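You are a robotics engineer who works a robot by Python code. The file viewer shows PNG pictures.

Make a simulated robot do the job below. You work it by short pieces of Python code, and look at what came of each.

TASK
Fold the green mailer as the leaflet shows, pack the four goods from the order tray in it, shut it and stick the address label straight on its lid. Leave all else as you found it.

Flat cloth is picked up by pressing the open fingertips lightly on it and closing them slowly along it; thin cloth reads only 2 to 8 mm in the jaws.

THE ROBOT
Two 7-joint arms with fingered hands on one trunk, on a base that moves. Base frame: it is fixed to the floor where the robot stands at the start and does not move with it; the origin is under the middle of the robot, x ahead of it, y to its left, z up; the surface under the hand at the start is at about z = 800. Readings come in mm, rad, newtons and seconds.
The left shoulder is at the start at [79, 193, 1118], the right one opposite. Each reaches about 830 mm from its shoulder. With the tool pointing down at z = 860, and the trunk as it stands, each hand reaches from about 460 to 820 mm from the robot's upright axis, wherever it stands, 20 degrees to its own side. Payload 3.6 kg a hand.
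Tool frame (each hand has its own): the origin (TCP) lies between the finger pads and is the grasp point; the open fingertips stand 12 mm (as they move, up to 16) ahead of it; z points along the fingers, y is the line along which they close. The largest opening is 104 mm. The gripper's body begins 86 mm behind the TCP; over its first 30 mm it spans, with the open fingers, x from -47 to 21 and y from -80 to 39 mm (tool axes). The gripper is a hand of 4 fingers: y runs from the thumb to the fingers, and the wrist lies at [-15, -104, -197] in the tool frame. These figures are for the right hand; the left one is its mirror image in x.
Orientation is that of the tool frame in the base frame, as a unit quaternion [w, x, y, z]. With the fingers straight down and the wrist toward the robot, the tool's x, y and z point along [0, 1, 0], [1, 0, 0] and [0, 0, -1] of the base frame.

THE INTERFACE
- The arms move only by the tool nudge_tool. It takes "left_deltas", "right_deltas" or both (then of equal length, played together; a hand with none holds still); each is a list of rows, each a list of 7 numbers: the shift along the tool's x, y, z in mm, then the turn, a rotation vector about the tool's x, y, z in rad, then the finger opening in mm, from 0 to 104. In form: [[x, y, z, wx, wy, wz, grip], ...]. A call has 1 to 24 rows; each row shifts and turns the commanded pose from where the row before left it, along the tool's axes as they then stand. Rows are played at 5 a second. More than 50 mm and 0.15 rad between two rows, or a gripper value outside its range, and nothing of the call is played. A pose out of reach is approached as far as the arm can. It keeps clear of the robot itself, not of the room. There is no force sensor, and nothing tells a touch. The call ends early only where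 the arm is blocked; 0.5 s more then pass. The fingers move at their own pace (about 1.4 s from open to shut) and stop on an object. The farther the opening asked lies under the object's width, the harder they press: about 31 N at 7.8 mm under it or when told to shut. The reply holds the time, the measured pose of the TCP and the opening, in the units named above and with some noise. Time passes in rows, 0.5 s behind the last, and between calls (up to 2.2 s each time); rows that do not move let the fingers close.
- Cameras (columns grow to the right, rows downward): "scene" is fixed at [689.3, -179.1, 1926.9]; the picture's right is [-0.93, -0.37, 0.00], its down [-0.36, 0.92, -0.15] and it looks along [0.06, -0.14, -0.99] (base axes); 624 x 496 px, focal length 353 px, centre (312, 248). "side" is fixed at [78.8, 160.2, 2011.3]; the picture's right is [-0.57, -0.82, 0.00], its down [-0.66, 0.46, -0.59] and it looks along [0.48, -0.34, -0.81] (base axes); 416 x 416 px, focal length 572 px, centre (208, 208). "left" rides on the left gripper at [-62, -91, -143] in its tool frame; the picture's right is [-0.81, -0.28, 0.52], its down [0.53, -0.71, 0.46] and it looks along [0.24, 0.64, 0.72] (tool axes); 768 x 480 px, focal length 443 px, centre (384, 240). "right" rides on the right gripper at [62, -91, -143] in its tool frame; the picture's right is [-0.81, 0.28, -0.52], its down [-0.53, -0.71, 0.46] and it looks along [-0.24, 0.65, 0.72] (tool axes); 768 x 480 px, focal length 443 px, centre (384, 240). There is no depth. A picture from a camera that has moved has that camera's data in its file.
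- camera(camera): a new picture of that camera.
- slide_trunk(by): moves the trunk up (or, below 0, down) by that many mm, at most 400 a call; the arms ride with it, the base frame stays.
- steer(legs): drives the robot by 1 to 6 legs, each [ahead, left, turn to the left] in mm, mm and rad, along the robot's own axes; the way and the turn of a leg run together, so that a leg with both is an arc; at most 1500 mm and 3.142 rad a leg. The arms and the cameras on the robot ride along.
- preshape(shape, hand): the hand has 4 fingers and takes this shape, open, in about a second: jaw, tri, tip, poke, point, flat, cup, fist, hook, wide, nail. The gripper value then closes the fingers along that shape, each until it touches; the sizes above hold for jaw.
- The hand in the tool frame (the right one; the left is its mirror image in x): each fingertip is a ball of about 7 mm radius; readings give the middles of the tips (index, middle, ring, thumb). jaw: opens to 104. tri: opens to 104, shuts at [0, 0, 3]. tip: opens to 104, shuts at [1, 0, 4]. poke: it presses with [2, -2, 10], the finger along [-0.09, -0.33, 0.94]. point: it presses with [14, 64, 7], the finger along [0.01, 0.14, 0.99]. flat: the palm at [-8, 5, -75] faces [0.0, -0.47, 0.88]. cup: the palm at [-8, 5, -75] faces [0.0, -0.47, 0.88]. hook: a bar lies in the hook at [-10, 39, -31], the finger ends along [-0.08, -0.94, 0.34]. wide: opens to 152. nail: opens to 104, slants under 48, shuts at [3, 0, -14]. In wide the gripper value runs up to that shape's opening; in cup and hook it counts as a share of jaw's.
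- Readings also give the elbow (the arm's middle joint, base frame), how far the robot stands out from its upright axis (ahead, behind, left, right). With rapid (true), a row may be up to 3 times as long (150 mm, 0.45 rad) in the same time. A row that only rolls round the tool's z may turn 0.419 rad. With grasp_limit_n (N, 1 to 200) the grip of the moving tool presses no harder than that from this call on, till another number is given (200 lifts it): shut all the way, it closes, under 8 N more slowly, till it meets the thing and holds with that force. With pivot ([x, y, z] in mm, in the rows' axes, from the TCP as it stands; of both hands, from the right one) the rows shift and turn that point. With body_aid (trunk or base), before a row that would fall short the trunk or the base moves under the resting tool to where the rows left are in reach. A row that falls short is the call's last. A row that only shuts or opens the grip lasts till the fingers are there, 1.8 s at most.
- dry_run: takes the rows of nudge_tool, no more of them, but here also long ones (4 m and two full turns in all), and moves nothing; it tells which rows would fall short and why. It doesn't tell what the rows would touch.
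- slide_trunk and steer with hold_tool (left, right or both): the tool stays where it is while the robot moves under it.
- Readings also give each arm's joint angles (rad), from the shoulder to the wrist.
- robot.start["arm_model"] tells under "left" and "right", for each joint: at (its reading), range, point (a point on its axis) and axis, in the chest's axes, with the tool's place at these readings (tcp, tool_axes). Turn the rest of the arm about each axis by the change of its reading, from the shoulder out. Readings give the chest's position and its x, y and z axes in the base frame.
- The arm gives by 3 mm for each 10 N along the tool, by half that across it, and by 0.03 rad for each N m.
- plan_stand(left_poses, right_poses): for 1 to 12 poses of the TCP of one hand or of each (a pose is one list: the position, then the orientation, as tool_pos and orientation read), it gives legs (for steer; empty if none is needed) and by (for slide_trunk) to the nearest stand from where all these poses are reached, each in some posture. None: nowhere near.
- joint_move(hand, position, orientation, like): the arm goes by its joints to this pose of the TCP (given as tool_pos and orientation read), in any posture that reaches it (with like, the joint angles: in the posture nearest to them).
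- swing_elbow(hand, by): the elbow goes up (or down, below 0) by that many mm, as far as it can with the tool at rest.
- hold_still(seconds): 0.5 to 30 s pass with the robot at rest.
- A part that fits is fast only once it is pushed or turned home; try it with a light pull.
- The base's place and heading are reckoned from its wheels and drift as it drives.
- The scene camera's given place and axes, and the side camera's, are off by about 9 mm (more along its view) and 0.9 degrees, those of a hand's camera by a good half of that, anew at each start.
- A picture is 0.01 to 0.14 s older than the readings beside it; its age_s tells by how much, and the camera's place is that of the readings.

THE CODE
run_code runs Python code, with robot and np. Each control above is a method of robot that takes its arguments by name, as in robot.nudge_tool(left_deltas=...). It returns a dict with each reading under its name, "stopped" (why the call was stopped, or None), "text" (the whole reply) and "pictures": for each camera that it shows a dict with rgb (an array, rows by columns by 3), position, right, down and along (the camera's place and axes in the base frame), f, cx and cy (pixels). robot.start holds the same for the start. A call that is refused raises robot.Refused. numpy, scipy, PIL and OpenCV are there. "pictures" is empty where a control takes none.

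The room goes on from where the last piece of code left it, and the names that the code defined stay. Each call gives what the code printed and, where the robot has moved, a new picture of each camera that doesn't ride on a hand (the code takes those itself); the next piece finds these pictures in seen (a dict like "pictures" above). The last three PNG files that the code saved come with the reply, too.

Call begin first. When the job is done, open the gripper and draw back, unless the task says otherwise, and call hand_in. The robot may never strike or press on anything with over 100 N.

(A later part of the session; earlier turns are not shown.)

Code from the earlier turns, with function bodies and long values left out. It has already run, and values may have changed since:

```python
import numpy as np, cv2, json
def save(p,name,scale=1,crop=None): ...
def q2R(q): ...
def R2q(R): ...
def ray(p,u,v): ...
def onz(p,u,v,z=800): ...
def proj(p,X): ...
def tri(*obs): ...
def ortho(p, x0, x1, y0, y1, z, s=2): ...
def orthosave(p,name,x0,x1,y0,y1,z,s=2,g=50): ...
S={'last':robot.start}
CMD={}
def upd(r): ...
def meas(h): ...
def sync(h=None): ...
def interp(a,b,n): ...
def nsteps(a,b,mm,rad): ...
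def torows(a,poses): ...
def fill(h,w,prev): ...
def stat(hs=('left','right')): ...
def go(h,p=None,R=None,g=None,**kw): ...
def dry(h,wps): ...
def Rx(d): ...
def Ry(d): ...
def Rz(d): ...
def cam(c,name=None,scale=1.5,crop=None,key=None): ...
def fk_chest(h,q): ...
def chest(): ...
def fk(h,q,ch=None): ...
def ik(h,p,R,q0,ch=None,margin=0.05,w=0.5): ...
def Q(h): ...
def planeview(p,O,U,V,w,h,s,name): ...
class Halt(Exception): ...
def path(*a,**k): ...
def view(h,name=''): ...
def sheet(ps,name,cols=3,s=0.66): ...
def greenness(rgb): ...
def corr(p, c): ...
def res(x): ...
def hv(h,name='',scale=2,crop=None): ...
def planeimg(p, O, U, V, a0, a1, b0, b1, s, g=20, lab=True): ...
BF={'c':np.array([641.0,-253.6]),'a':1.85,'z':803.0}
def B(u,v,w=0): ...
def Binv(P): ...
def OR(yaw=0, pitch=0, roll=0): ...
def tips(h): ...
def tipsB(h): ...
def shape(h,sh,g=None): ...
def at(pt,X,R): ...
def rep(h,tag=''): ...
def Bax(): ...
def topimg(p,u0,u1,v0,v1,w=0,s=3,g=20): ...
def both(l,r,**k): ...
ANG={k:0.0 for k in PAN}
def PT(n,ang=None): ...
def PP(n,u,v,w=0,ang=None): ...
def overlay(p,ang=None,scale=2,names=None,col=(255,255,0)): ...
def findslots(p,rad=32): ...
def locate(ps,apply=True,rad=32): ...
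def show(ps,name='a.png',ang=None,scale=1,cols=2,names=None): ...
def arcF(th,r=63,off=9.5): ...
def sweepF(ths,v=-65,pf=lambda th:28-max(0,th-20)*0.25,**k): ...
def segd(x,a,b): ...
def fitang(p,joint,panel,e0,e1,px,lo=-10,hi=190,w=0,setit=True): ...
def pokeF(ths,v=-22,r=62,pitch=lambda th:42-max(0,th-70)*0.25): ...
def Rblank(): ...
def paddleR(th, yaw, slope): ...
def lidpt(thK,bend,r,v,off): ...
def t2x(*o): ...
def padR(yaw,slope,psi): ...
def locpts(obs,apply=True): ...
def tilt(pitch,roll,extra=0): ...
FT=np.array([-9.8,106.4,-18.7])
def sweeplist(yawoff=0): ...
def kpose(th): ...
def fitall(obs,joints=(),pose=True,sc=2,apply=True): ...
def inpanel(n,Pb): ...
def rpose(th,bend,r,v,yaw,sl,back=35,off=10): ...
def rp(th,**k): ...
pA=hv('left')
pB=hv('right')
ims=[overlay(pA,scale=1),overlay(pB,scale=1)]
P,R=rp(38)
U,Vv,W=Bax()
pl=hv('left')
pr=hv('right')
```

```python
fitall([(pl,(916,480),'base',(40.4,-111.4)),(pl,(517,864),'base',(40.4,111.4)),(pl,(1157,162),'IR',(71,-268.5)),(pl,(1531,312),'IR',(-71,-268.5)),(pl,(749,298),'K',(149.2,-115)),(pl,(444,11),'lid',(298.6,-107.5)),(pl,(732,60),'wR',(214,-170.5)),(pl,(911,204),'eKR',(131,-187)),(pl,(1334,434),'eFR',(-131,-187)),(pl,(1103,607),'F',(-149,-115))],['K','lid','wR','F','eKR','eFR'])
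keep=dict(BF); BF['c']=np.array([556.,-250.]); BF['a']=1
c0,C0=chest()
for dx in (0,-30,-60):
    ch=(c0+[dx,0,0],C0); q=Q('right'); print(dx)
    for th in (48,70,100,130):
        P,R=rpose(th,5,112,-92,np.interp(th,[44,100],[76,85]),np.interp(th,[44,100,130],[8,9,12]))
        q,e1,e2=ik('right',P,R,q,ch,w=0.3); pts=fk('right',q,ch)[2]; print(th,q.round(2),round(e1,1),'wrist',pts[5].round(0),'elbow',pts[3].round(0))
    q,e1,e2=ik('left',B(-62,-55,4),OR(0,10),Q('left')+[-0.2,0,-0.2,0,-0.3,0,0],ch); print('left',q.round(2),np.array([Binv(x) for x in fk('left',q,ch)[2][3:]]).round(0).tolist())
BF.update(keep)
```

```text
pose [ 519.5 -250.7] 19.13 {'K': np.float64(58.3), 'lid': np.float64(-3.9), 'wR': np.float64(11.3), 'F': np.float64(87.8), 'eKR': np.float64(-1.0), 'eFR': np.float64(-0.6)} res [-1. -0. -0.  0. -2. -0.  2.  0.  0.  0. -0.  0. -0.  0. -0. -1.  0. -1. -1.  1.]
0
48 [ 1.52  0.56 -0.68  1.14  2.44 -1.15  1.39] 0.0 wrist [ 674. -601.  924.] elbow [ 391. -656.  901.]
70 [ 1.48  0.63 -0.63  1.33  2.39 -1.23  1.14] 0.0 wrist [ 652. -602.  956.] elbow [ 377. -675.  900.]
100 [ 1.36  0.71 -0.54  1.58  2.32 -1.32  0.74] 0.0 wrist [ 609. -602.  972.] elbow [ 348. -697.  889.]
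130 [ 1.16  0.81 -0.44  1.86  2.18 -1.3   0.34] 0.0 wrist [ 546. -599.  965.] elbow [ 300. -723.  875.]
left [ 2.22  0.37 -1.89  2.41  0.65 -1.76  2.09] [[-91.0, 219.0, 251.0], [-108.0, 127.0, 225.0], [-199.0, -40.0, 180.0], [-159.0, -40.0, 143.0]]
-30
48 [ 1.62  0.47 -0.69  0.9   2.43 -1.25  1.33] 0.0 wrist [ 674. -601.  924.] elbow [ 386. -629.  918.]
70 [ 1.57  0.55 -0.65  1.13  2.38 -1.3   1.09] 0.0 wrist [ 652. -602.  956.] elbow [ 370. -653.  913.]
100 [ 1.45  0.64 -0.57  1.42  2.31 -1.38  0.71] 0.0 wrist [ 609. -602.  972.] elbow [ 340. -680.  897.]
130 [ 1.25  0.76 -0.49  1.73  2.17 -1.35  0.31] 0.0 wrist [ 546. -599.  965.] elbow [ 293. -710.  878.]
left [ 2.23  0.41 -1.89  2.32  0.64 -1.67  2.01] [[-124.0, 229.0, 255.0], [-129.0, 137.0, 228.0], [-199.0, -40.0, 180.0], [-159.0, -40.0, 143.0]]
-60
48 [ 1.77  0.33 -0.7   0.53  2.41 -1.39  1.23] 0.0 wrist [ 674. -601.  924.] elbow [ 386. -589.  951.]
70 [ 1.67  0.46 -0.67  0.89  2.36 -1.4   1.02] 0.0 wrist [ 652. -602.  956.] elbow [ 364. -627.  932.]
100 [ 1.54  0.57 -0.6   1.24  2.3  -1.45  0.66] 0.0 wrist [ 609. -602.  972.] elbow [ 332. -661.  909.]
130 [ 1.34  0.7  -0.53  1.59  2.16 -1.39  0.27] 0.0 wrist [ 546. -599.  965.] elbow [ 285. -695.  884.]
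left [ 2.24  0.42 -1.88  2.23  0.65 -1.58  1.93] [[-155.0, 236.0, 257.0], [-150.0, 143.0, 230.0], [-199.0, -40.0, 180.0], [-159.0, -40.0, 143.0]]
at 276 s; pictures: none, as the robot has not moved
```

```python
r=upd(robot.steer(legs=[[-45,0,0]])); print(r['robot x, y, heading'],r['stopped']); sync()
pl=hv('left'); print([(m,X.round(1)) for m,X in findslots(pl)])
R=padR(64,36,0)
go('right',at(FT,B(20,-215,120),R),R,quiet=True)
go('right',at(FT,B(5,-145,40),R),R)
go('left',B(-77,30,125),OR(-6,0),50)
pl=hv('left'); locate([pl],apply=False); show([pl,hv('right')])
```

```text
[27.6, -314.3, -0.003] None
[(array([  40.4, -111.4]), array([ 591.9, -344.9]))]
right pos [ 578.9 -393.5  951.5] err [-1.8  0.2  0.7] rot err [0.001 0.001 0.002] w 96.1 flat elbow [292.9, -747.2, 960.3] q [1.599, 0.96, -0.913, 1.712, 2.196, -1.018, 2.114]
left pos [ 436.8 -248.2  929.2] err [-0.1 -0.6  1.2] rot err [0.001 0.002 0.003] w 56.6 jaw elbow [373.0, 29.3, 1149.9] q [2.534, 0.585, -1.607, 2.421, 1.309, -1.754, 2.021]
blank [ 518.86  -250.543   18.311] n 1 res [ 0. -0.]
at 282 s; pictures: scene, side, a.png
```

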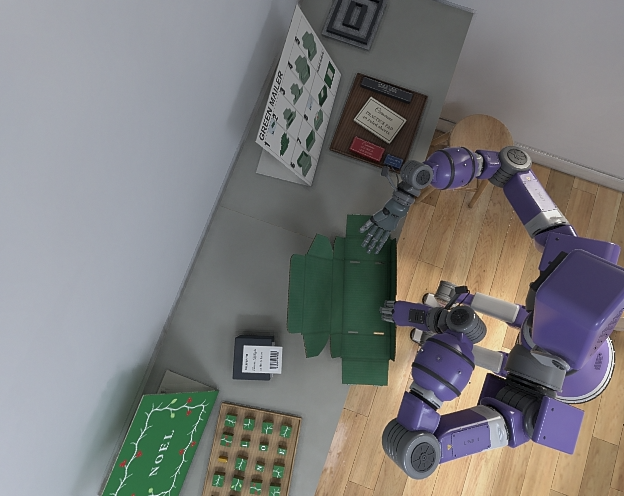

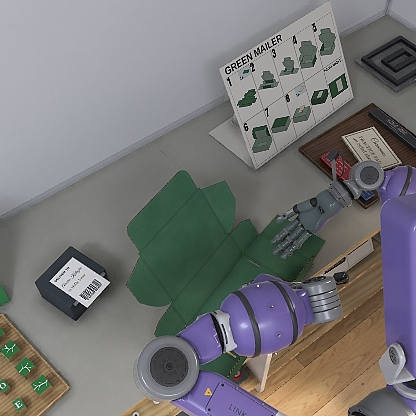

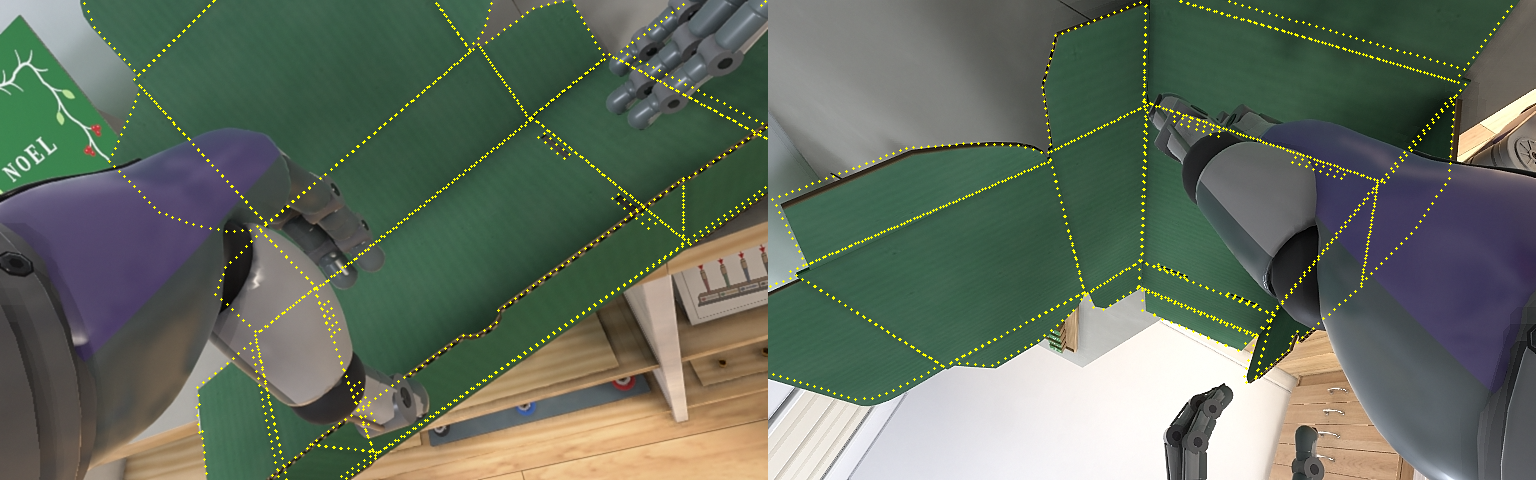

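```python
print(S['last']['right_fingertips'])
R=padR(64,36,0)
go('right',at(FT,B(5,-145,12),R),R,mm=10,quiet=True)
go('right',at(FT,B(5,-145,3),R),R,mm=3,quiet=True); print(tipsB('right').round(1))
go('left',B(-78,30,52),OR(-6,0),mm=12,quiet=True)
go('left',g=0,quiet=True)
piv=B(5,-145,0); P0=CMD['left'][0].copy(); R0=CMD['left'][1].copy()
path(L=[(piv+Rz(-a)@(P0-piv),Rz(-a)@R0) for a in np.arange(1.5,18.1,1.5)],quiet=True); rep('left')
BF['c']=(piv+Rz(-18)@(B(0,0)-piv))[:2]; BF['a']-=18
go('left',g=60,quiet=True)
go('left',CMD['left'][0]+[0,0,80],quiet=True)
go('right',CMD['right'][0]+[0,0,50],quiet=True)
pl=hv('left'); pr=hv('right'); locate([pl,pr],apply=False); print(BF); show([pl,pr])
```

```text
[[12.4, 96.1, -25.7], [-9.8, 106.4, -18.7], [-34.0, 98.0, -24.3], [41.2, 56.0, -46.9]]
[[  19.3 -163.4   13. ]
 [   3.4 -144.2    7.3]
 [ -21.7 -141.6   11.5]
 [  32.3 -202.8   47.1]]
 l err [-1.6  1.2 -0.9] [0.001 0.001 0.006] idx [-18.7  43.2  46.9] thumb [-28.3  52.4  47.5] w 0.0
blank [ 557.64  -238.695    2.828] n 3 res [ 0.4 -1.5 -0.7  0.5  0.3  1. ]
{'c': array([ 563.844, -241.138]), 'a': np.float64(1.1326660883095485), 'z': 803.0}
at 295 s; pictures: scene, side, a.png
```

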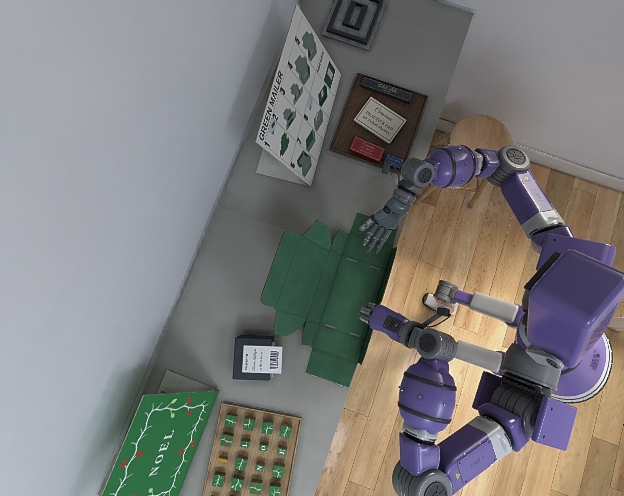

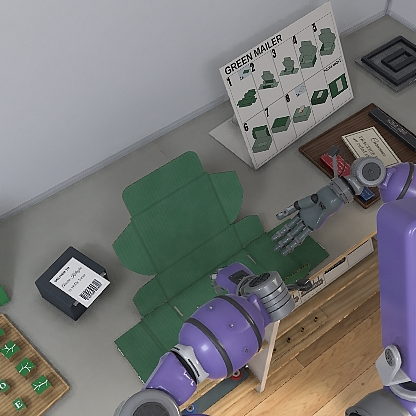

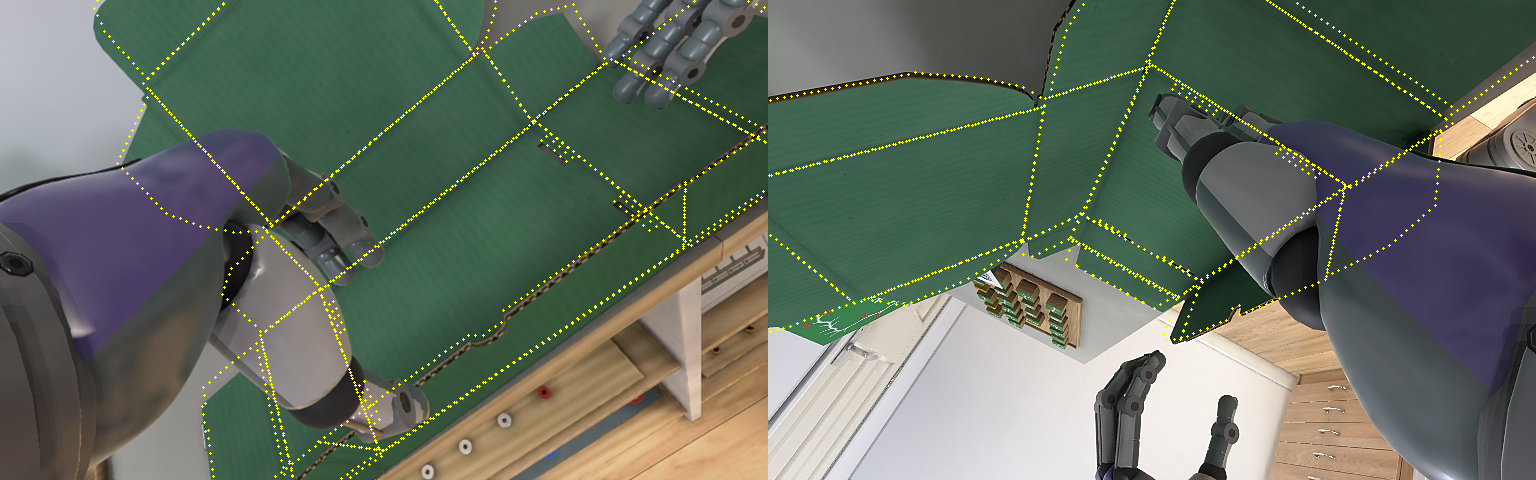

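```python
locate([pl,pr])
go('left',B(-68,-50,125),OR(0,5),104,quiet=True)
go('left',B(-66,-50,30),OR(0,8),mm=15,quiet=True)
go('left',B(-63,-50,9),OR(0,8),mm=8,quiet=True)
go('left',B(-63,-50,-1),mm=3,quiet=True); rep('left')
def rp(th,v=-92,**k): return rpose(th,np.interp(th,[55,75],[0,5]),112,v,np.interp(th,[44,100],[76,86]),np.interp(th,[44,100,130],[8,8,10]),**k)
R=padR(64,36,0)
path(Rr=[(at(FT,B(20,-230,120),R),R),rpose(62,0,118,-225,68,14),rpose(47,0,112,-200,72,10),rp(47,-150),rp(47)],mm=20)
print(np.array([Binv(x) for x in fk('left',Q('left'))[2][3:]]).round(0))
pl=hv('left'); pr=hv('right'); show([pl,pr])
```

```text
blank [ 557.64  -238.695    2.828] n 3 res [ 0.4 -1.5 -0.7  0.5  0.3  1. ]
 l err [0.4 1.2 4.4] [ 0.004 -0.009  0.005] idx [ -6.4 -55.2   7.8] thumb [-121.   -49.1   -7.8] w 103.0
right hand would fall short: row 18 (row 18: the arm is stretched; short by 7.0 mm and 0.017 rad; another posture of the arm reaches the last pose; with body_aid the robot looks for a place from which the rows are in reach)
right fingertips at the last pose, as now bent (base frame): [[763.0, -333.0, 887.0], [743.0, -320.0, 878.0], [720.0, -324.0, 877.0], [781.0, -379.0, 908.0]]
Traceback (most recent call last):
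  File "code66", line 9, in <module>
    path(Rr=[(at(FT,B(20,-230,120),R),R),rpose(62,0,118,-225,68,14),rpose(47,0,112,-200,72,10),rp(47,-150),rp(47)],mm=20)
    ~~~~^^^^^^^^^^^^^^^^^^^^^^^^^^^^^^^^^^^^^^^^^^^^^^^^^^^^^^^^^^^^^^^^^^^^^^^^^^^^^^^^^^^^^^^^^^^^^^^^^^^^^^^^^^^^^^^^^
  File "code10", line 8, in path
    with contextlib.redirect_stdout(buf): return _old(*a,**k)
                                                 ~~~~^^^^^^^^
  File "code9", line 21, in path
    print(d['text'][:900]); raise Halt('dry run falls short (chunk at row %d of %d)'%(s,N))
                            ^^^^^^^^^^^^^^^^^^^^^^^^^^^^^^^^^^^^^^^^^^^^^^^^^^^^^^^^^^^^^^^
Halt: dry run falls short (chunk at row 0 of 21)
at 301 s; pictures: scene, side
```

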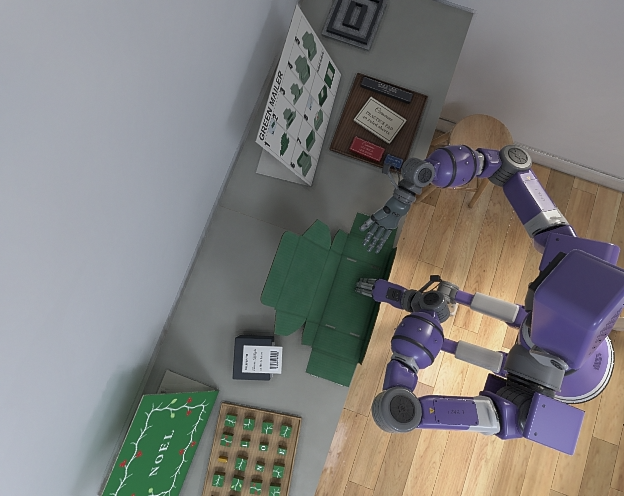

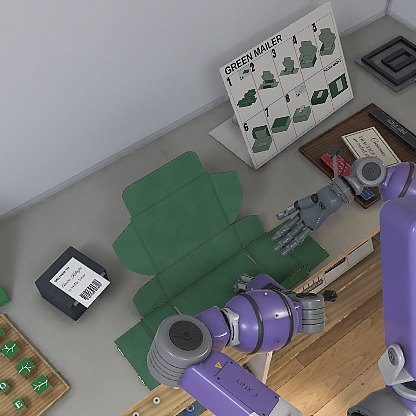

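```python
def rp(th,v=-92,**k): return rpose(th,np.interp(th,[55,75],[0,5]),112,v,np.interp(th,[52,70,100],[71,78,86]),np.interp(th,[44,100,130],[8,8,10]),**k)
R=padR(64,36,0)
path(Rr=[(at(FT,B(20,-230,120),R),R),rpose(64,0,118,-225,66,14),rpose(52,0,112,-200,68,10),rp(52,-150),rp(52)],mm=20)
print(np.array([Binv(x) for x in fk('left',Q('left'))[2][3:]]).round(0))
pl=hv('left'); pr=hv('right'); show([pl,pr])
```

```text
right pos [ 707.8 -370.3  980.4] err [-1.6  0.6  1.6] rot err [-0.001 -0.004  0.006] w 96.1 flat elbow [369.7, -623.9, 912.6] q [1.613, 0.443, -0.684, 0.937, 2.391, -1.136, 1.379]
[[-140.  228.  287.]
 [-139.  138.  252.]
 [-195.  -36.  182.]
 [-156.  -36.  144.]]
at 306 s; pictures: scene, side, a.png
```

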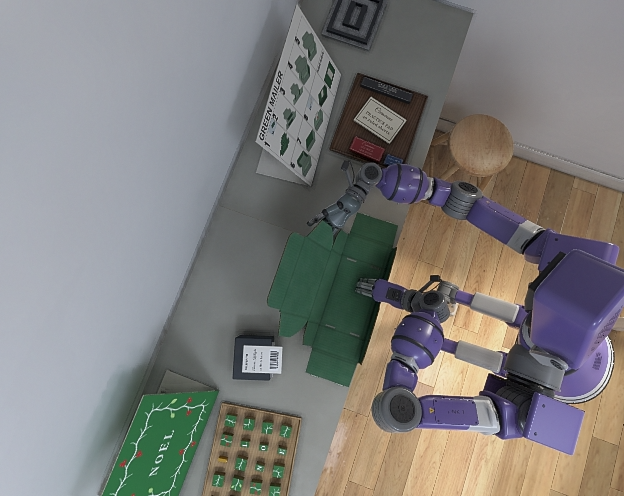

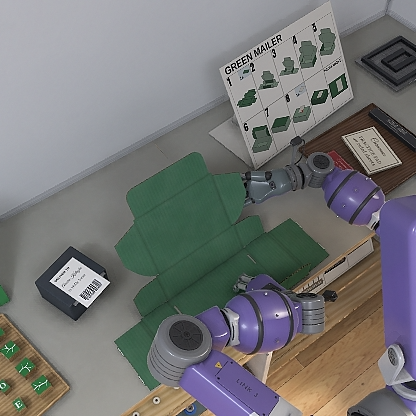

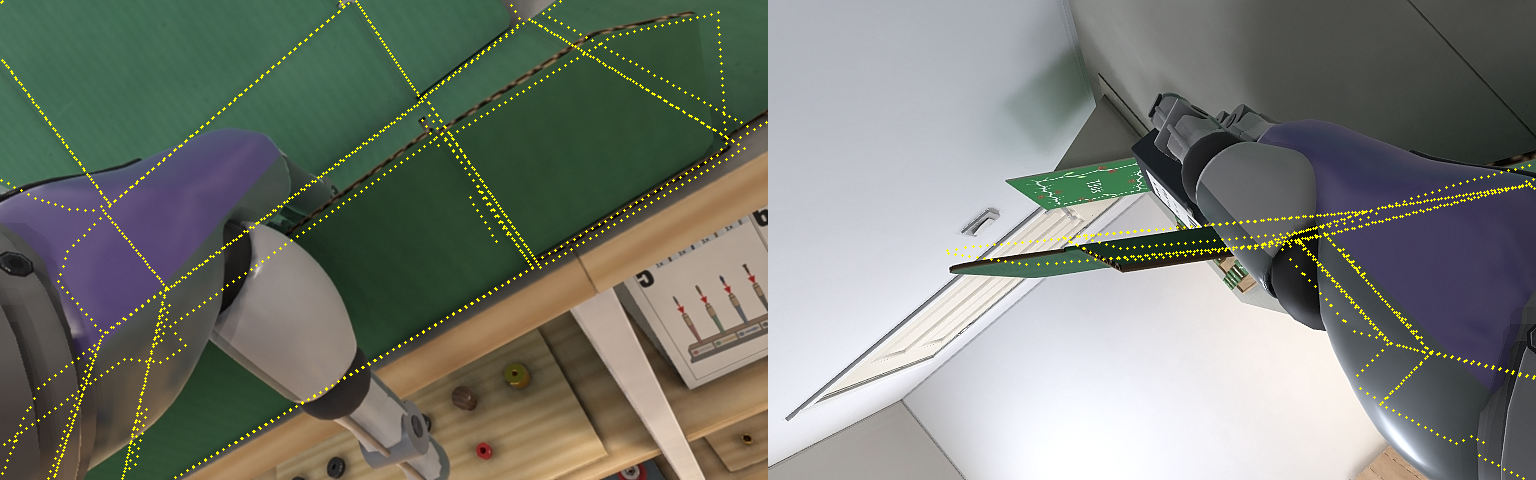

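```python
path(Rr=[rp(t) for t in list(range(58,119,6))+[121,124]],mm=16,rad=0.14); rep('left')
pA=hv('left'); pB=hv('right')
upd(robot.hold_still(seconds=0.5))
path(Rr=[rp(t) for t in (114,104,94,84,76)],mm=25,rad=0.14); rep('left')
pl=hv('left'); pr=hv('right'); ANG['K']=124; ANG['lid']=3; ims=[overlay(pA,scale=1),overlay(pB,scale=1)]; ANG['K']=88; ANG['lid']=0
sheet(ims+[overlay(pl,scale=1),overlay(pr,scale=1)],'a.png',2,1)
```

```text
right pos [ 494.3 -383.2  936.2] err [-1.8 -0.4  2. ] rot err [-0.001 -0.007 -0.003] w 96.1 flat elbow [307.2, -683.4, 884.6] q [1.375, 0.66, -0.545, 1.532, 2.217, -1.422, 0.335]
 l err [0.7 1.2 4.2] [ 0.001 -0.009  0.002] idx [ -6.2 -55.4   7.6] thumb [-120.7  -49.    -8. ] w 102.7
right pos [ 627.3 -368.   997.6] err [-1.6  0.4  0.9] rot err [ 0.002 -0.     0.001] w 96.1 flat elbow [366.8, -637.8, 918.2] q [1.623, 0.496, -0.665, 1.058, 2.363, -1.351, 0.984]
 l err [0.8 1.5 4.4] [ 0.002 -0.011  0.006] idx [ -5.1 -54.    9.3] thumb [-120.6  -48.9   -7.9] w 103.0
at 314 s; pictures: scene, side, a.png
```

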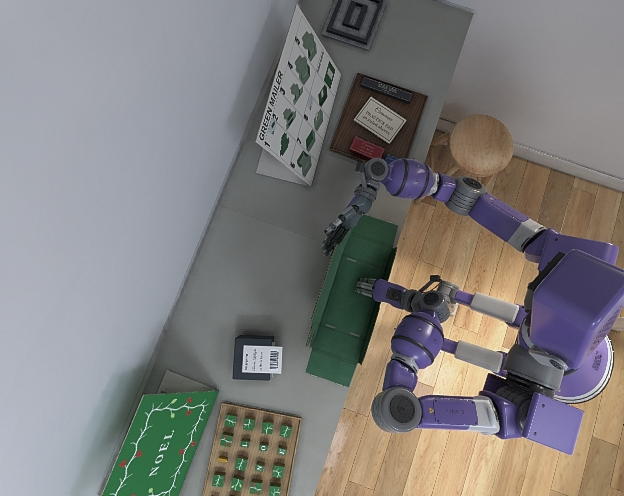

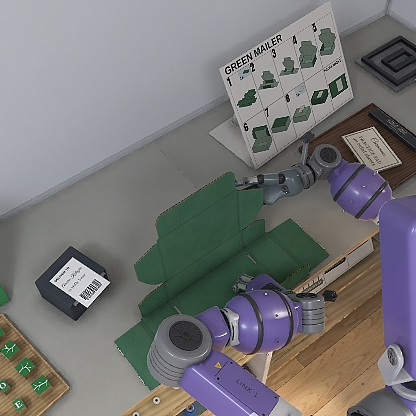

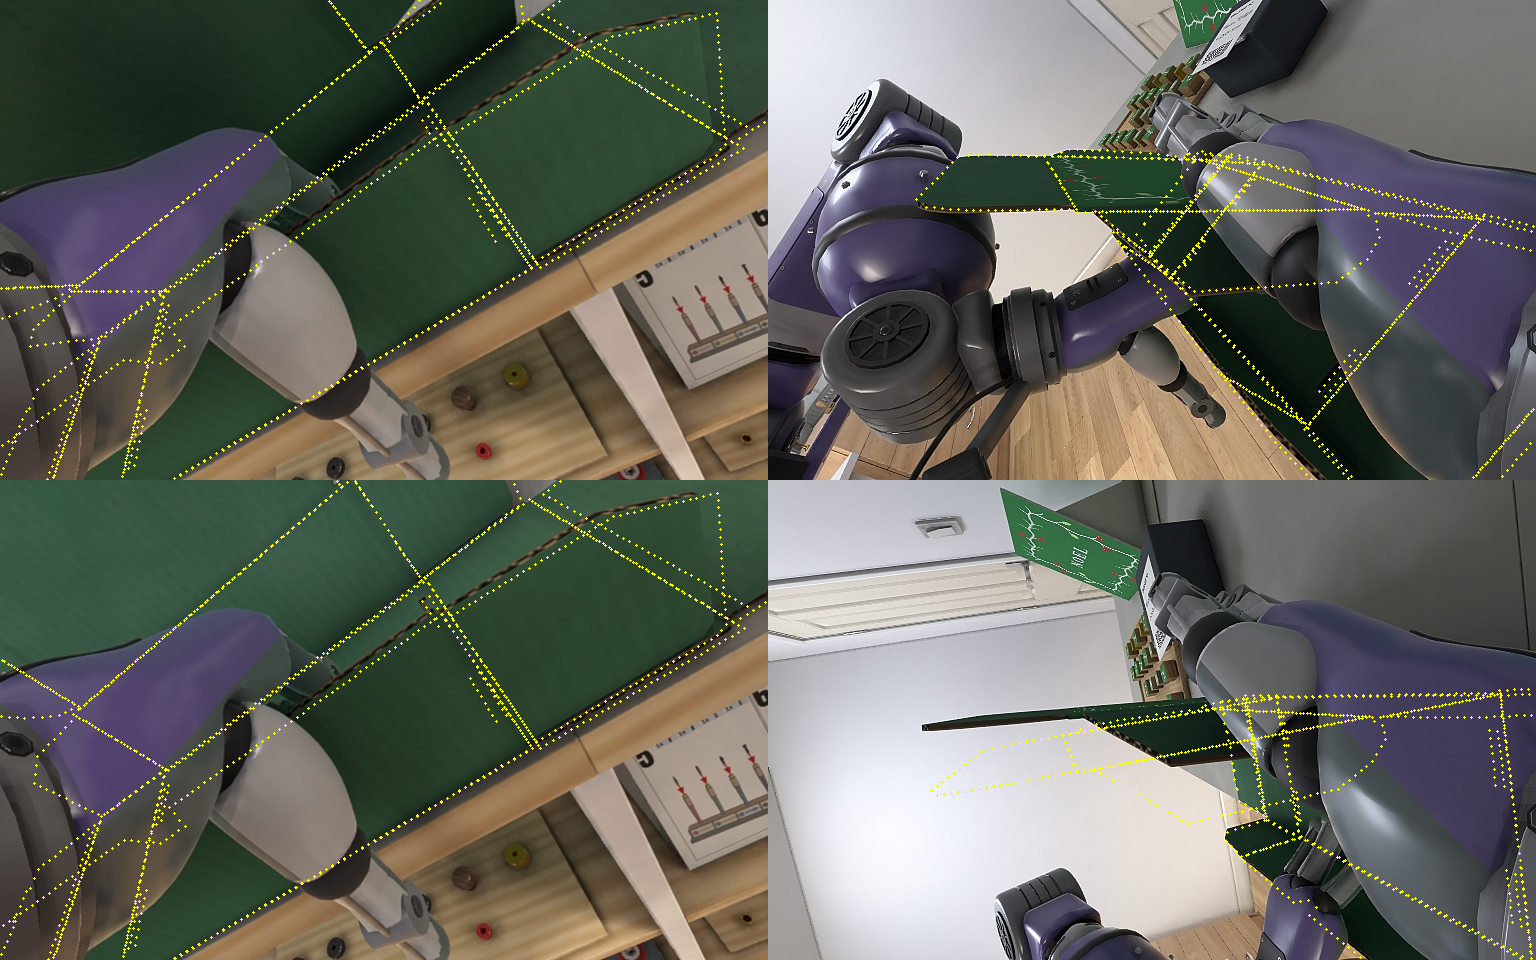

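```python
path(Rr=[rp(t) for t in (70,64)],mm=25,rad=0.14,quiet=True)
pl=hv('left'); pr=hv('right'); ANG['K']=82; show([pl,pr]); 
fitall([(pB,(918,204),'T',(358,-96)),(pB,(1079-768+768,208),'lid',(298.6,-107.5))][:0]+[(pB,(1080-768,209),'lid',(298.6,-107.5)),(pA,(385,40),'K',(149.2,-115))],['K','lid'],pose=False,sc=1,apply=False)
save(pr,'b.png',2)
```

```text
pose [ 557.6 -238.7] 2.83 {'K': np.float64(123.5), 'lid': np.float64(3.3)} res [-2. -0. -3.  2.]
at 315 s; pictures: scene, side, a.png, b.png
```

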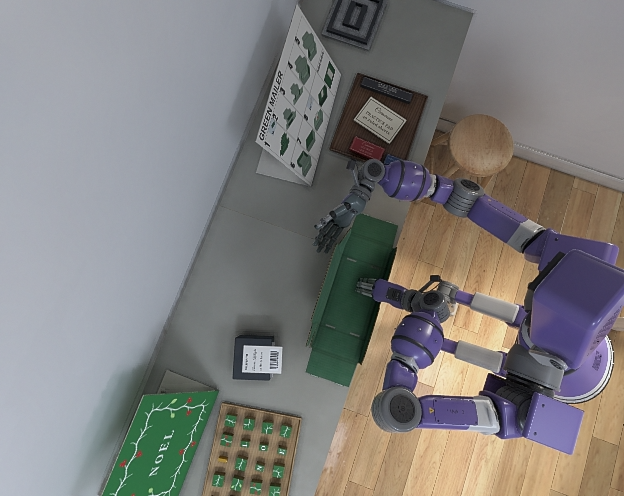

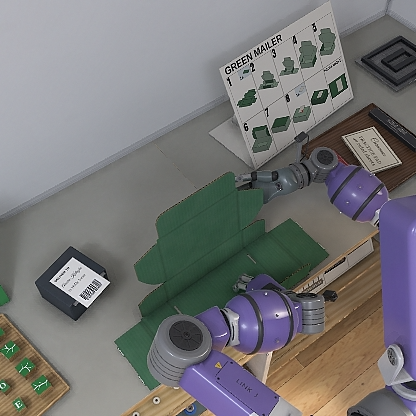

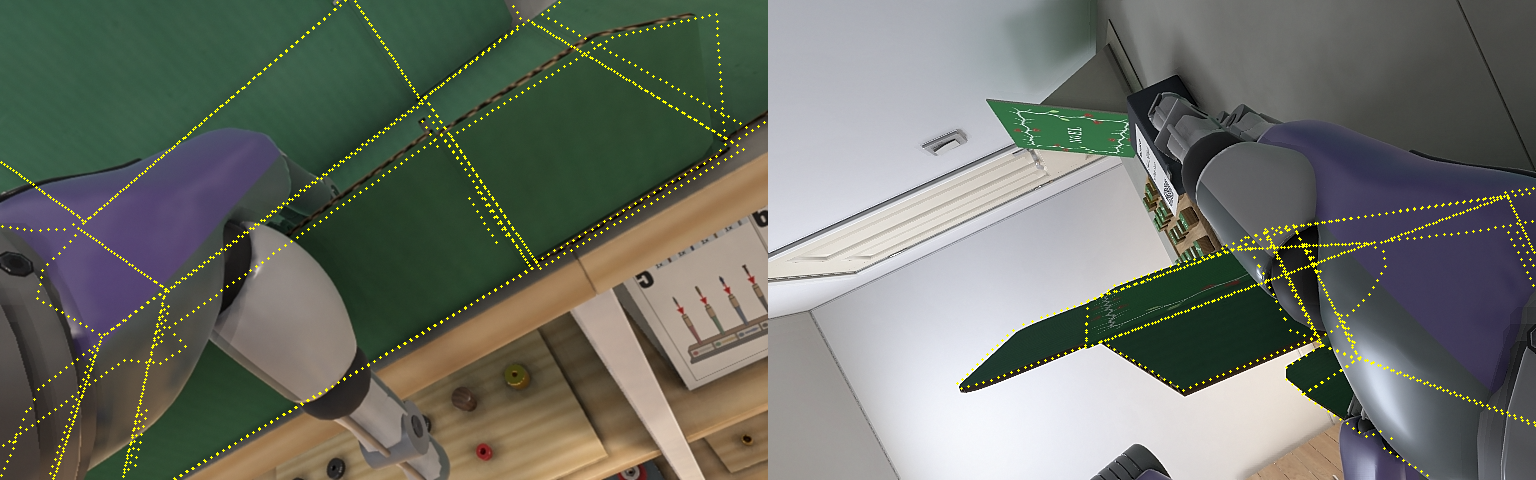

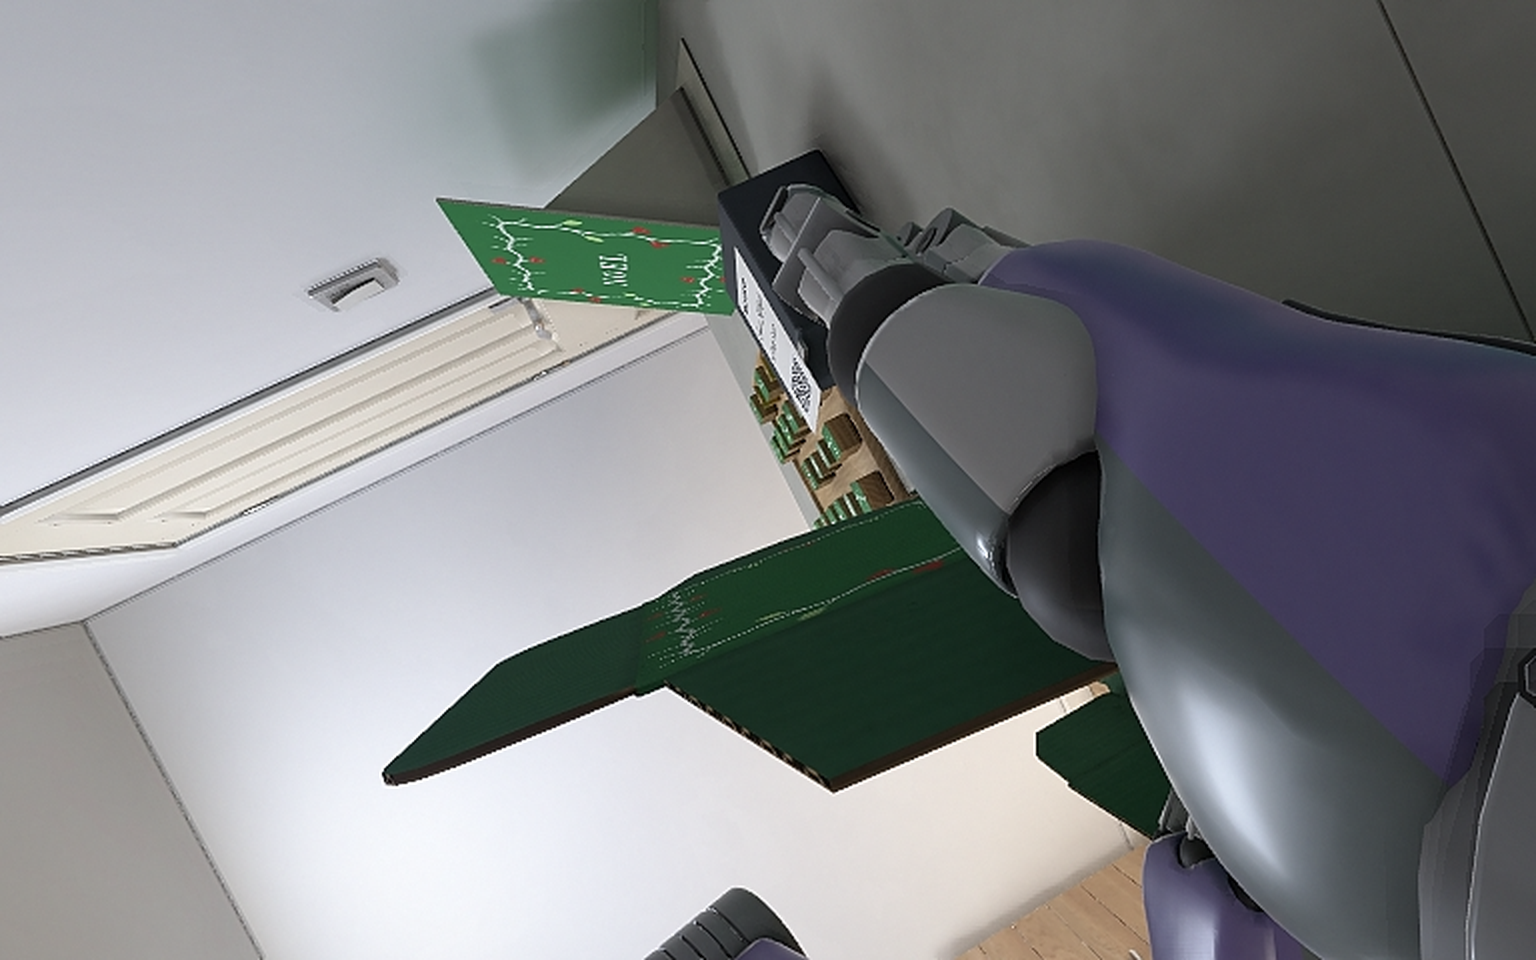

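```python
path(Rr=[rp(t) for t in list(range(70,125,6))+[127,130]],mm=16,rad=0.14,quiet=True); rep('left')
pA=hv('left'); pB=hv('right')
upd(robot.hold_still(seconds=1.5))
path(Rr=[rp(t) for t in (120,110,100,90,80,72)],mm=25,rad=0.14,quiet=True); rep('left')
pl=hv('left'); pr=hv('right'); ANG['K']=130; ANG['lid']=3; ims=[overlay(pA,scale=1),overlay(pB,scale=1)]; ANG['K']=88; ANG['lid']=0
sheet(ims+[overlay(pl,scale=1),overlay(pr,scale=1)],'a.png',2,1)
```

```text
l err [0.8 1.3 4.5] [ 0.004 -0.012  0.005] idx [ -5.1 -54.2   9.4] thumb [-120.6  -49.    -7.9] w 103.0
 l err [1.2 0.4 2.9] [-0.    -0.01   0.002] idx [ -4.8 -55.3   7.8] thumb [-120.2  -49.8   -9.4] w 102.7
at 324 s; pictures: scene, side, a.png
```

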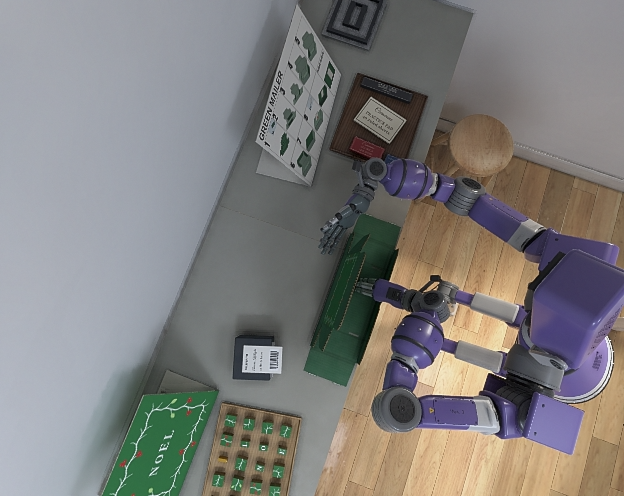

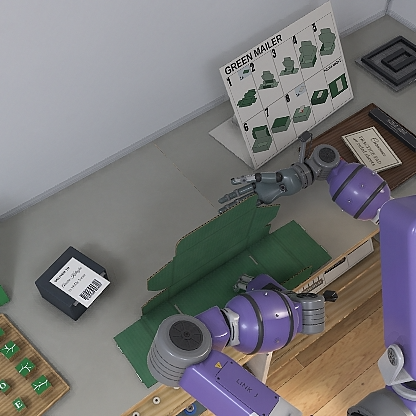

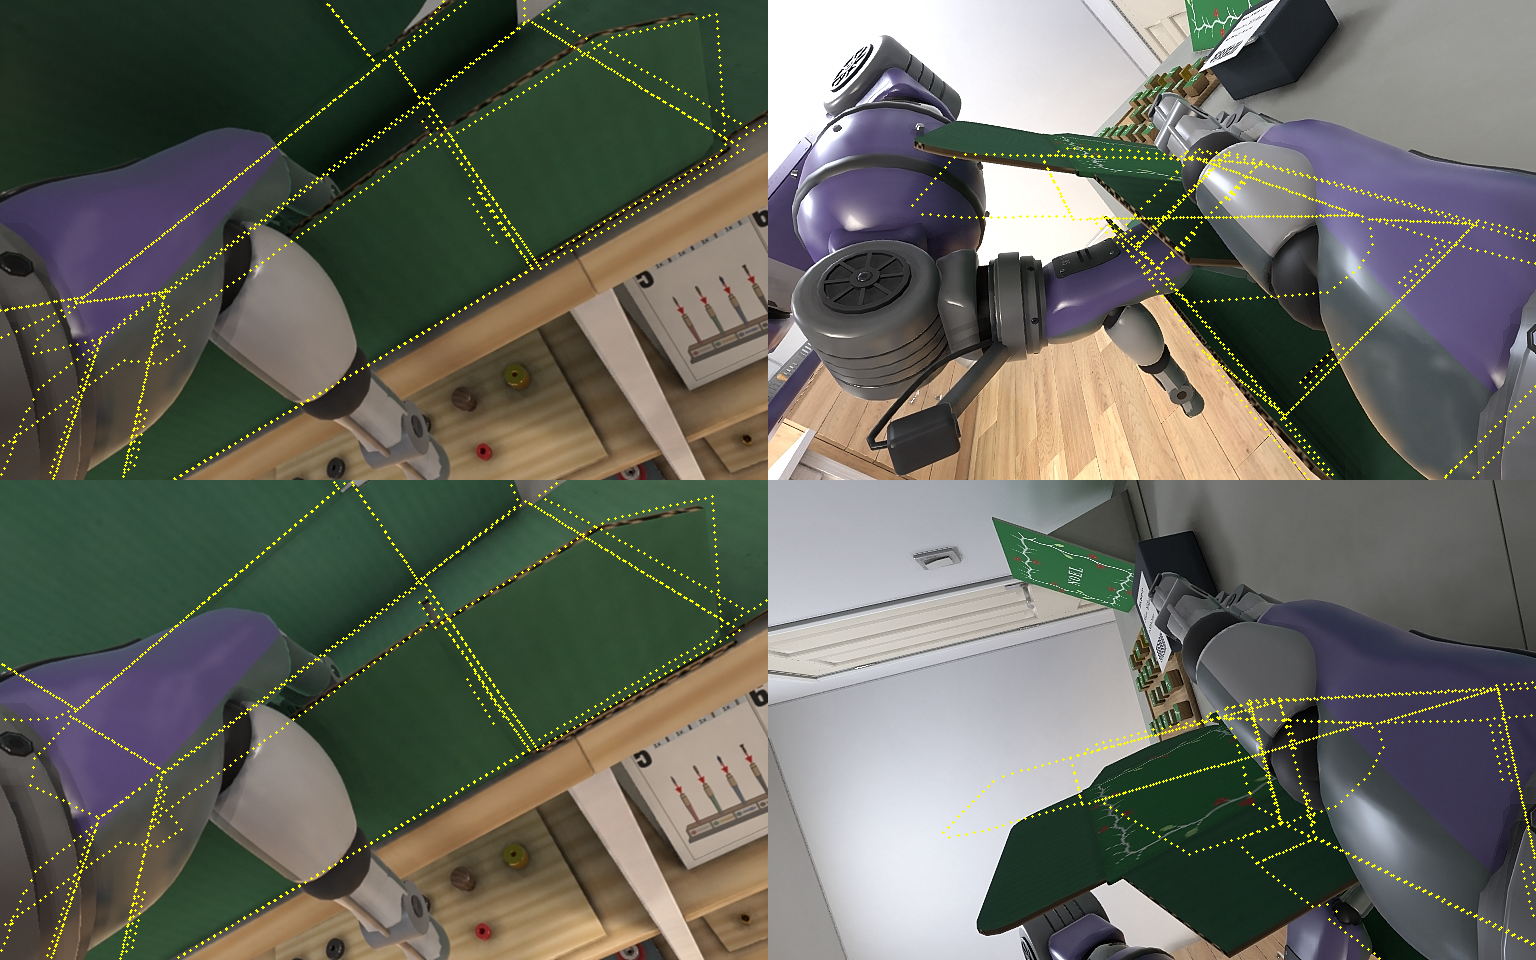

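```python
path(Rr=[rp(74,-150),rpose(76,0,118,-215,70,14)],mm=25,quiet=True)
go('left',CMD['left'][0]+[0,0,10],quiet=True)
go('left',B(-75,-50,125),OR(0,5),quiet=True)
go('left',B(-100,170,150),OR(-40,10),quiet=True)
pl=hv('left','b.png'); pr=hv('right','c.png'); locate([pl],apply=False)
```

```text
blank [ 554.954 -237.984    1.555] n 2 res [-0.   0.1  0.  -0.1]
at 330 s; pictures: scene, side, b.png, c.png
```

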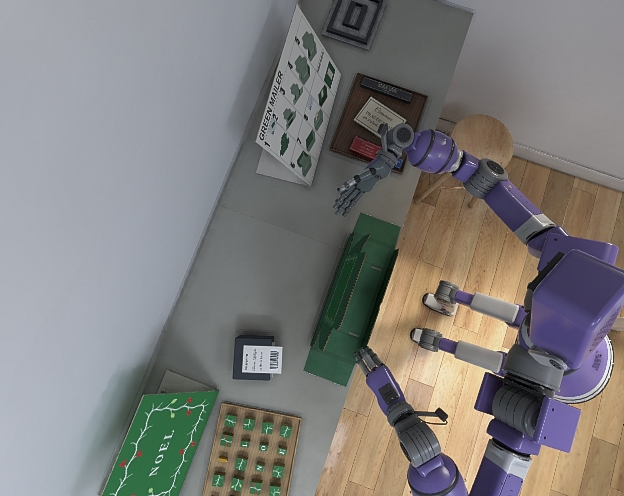

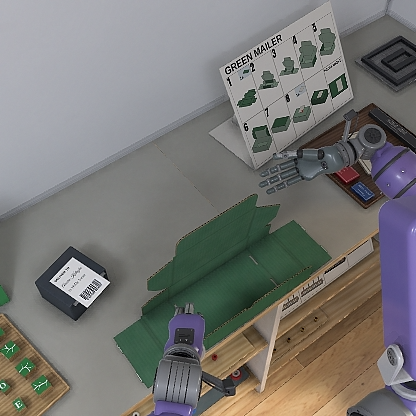

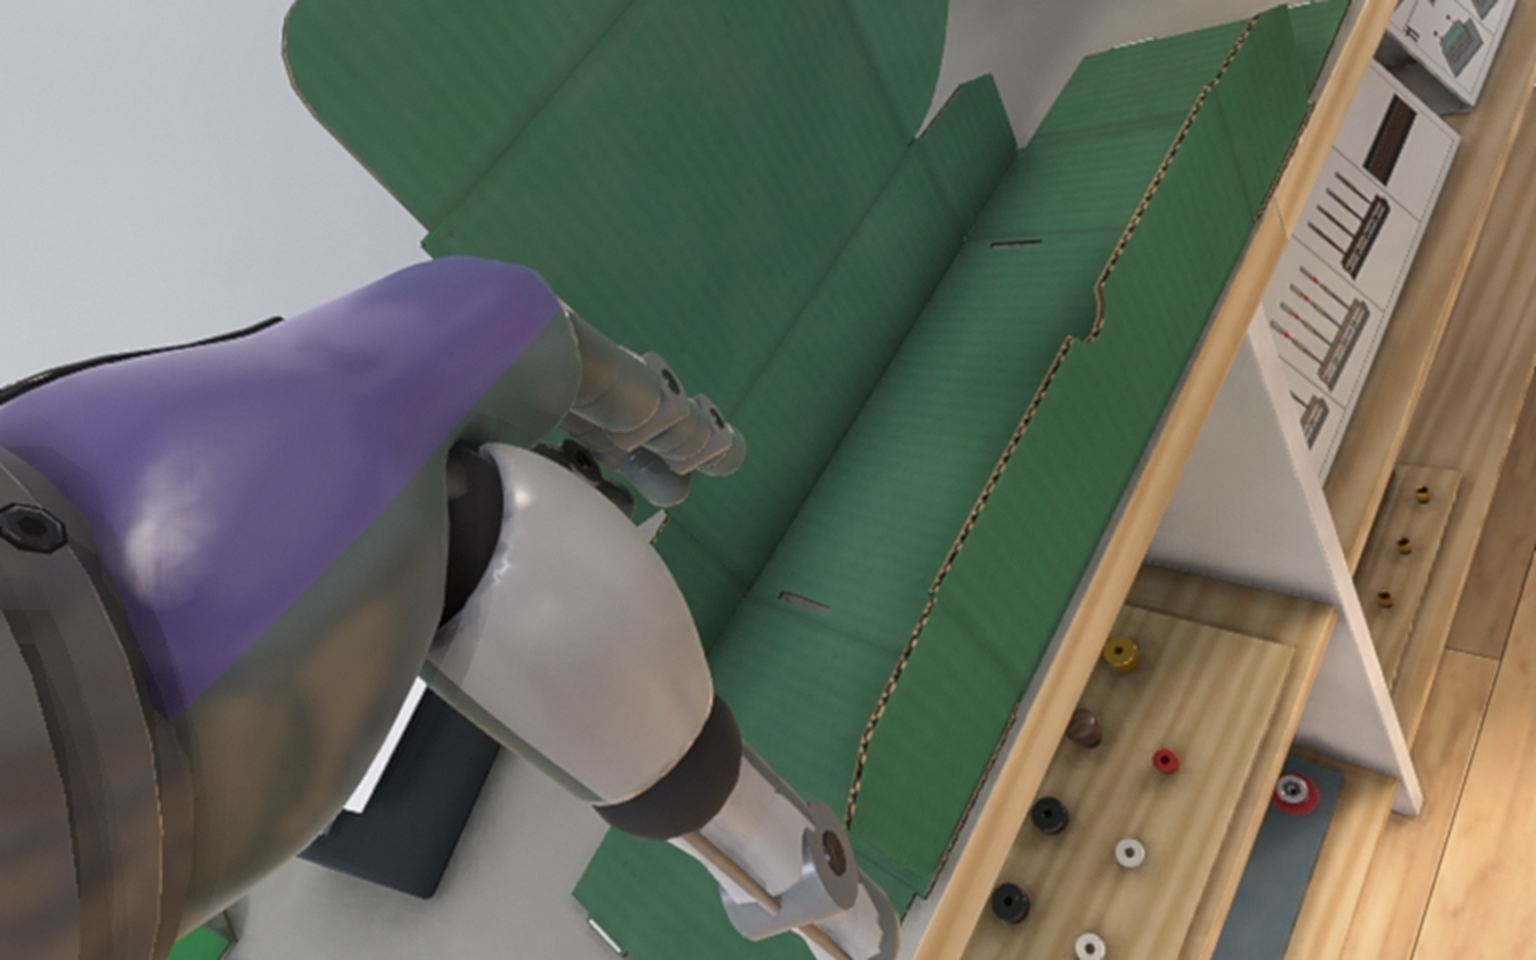

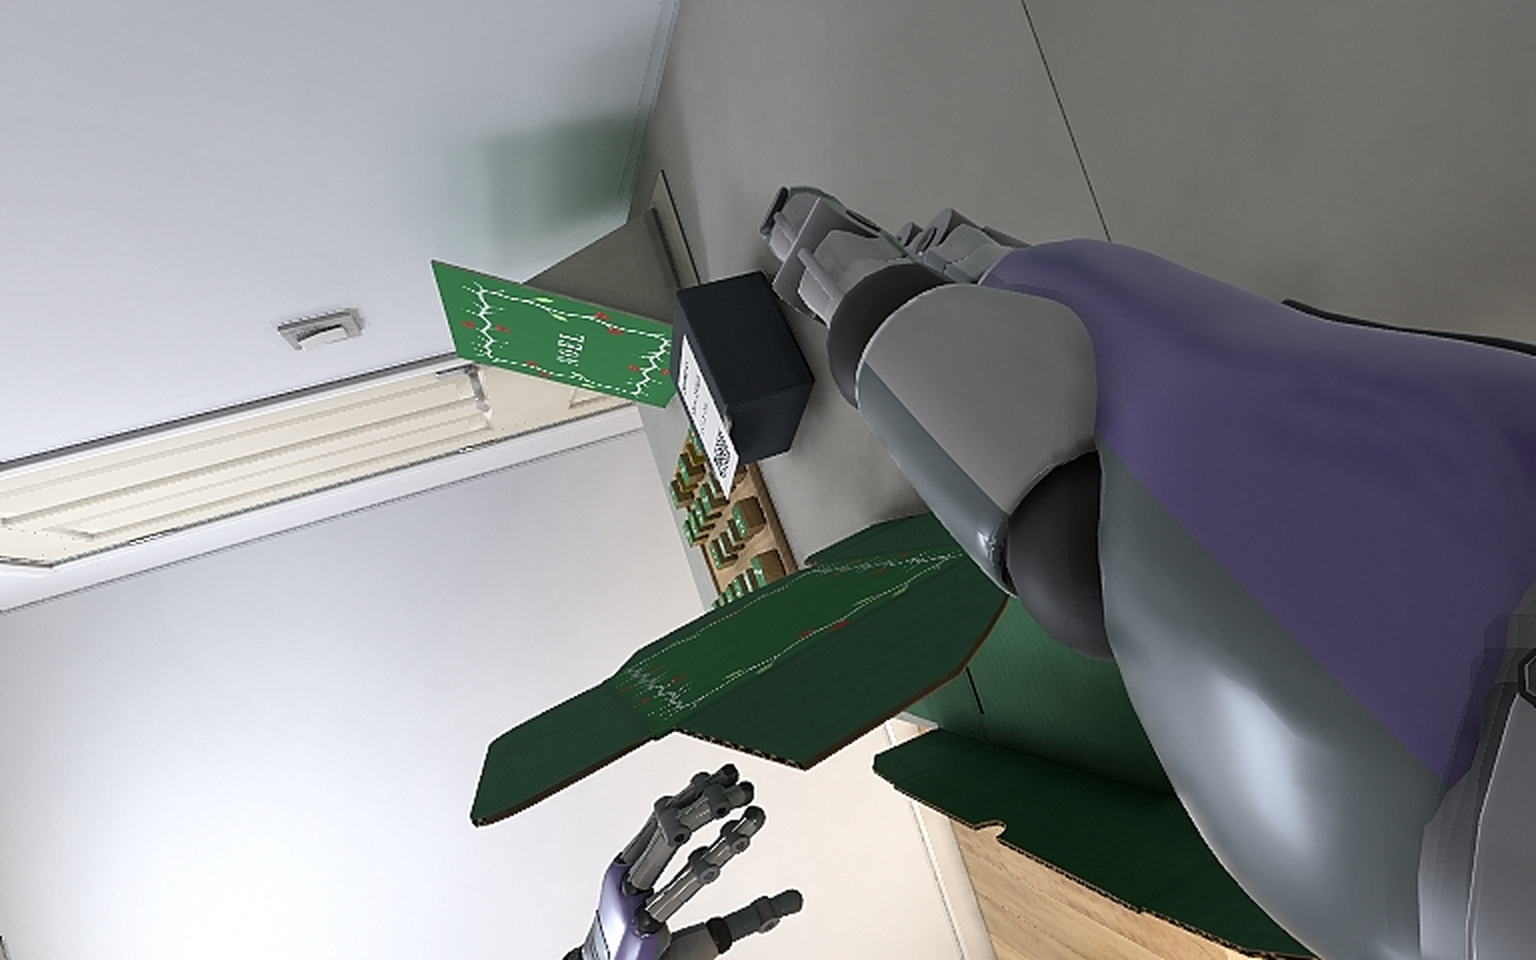

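```python
ANG['K']=98
fitall([(pl,(1016,244),'base',(40.4,-111.4)),(pl,(804,603),'base',(40.4,111.4)),(pl,(1086,56),'IR',(71,-268.5)),(pl,(573,893),'IL',(71,268.5)),(pl,(914,140),'K',(149.2,-115)),(pl,(989,73),'eKR',(131,-187)),(pl,(422,243),'lid',(298.6,107.5)),(pl,(1070,337),'F',(-149,11,-1.5)),(pl,(934,592),'F',(-149,115,-1.5)),(pr,(656,738),'lid',(298.6,-107.5)),(pr,(806,768),'wR',(269,-170.5)),(pr,(480,824),'T',(360,-94))],['K','lid','wR','F','eKR','T'])
show([pl,pr])
```

```text
pose [ 554.8 -238.6] 1.43 {'K': np.float64(93.7), 'lid': np.float64(4.8), 'wR': np.float64(14.3), 'F': np.float64(91.2), 'eKR': np.float64(0.4), 'T': np.float64(-2.2)} res [ 0. -0.  0. -1. -1.  0. -1.  1. -1. -1. -0. -0. -2. -1.  1. -2. -1. -0. -0.  1. -1.  0.  0. -0.]
at 330 s; pictures: a.png
```

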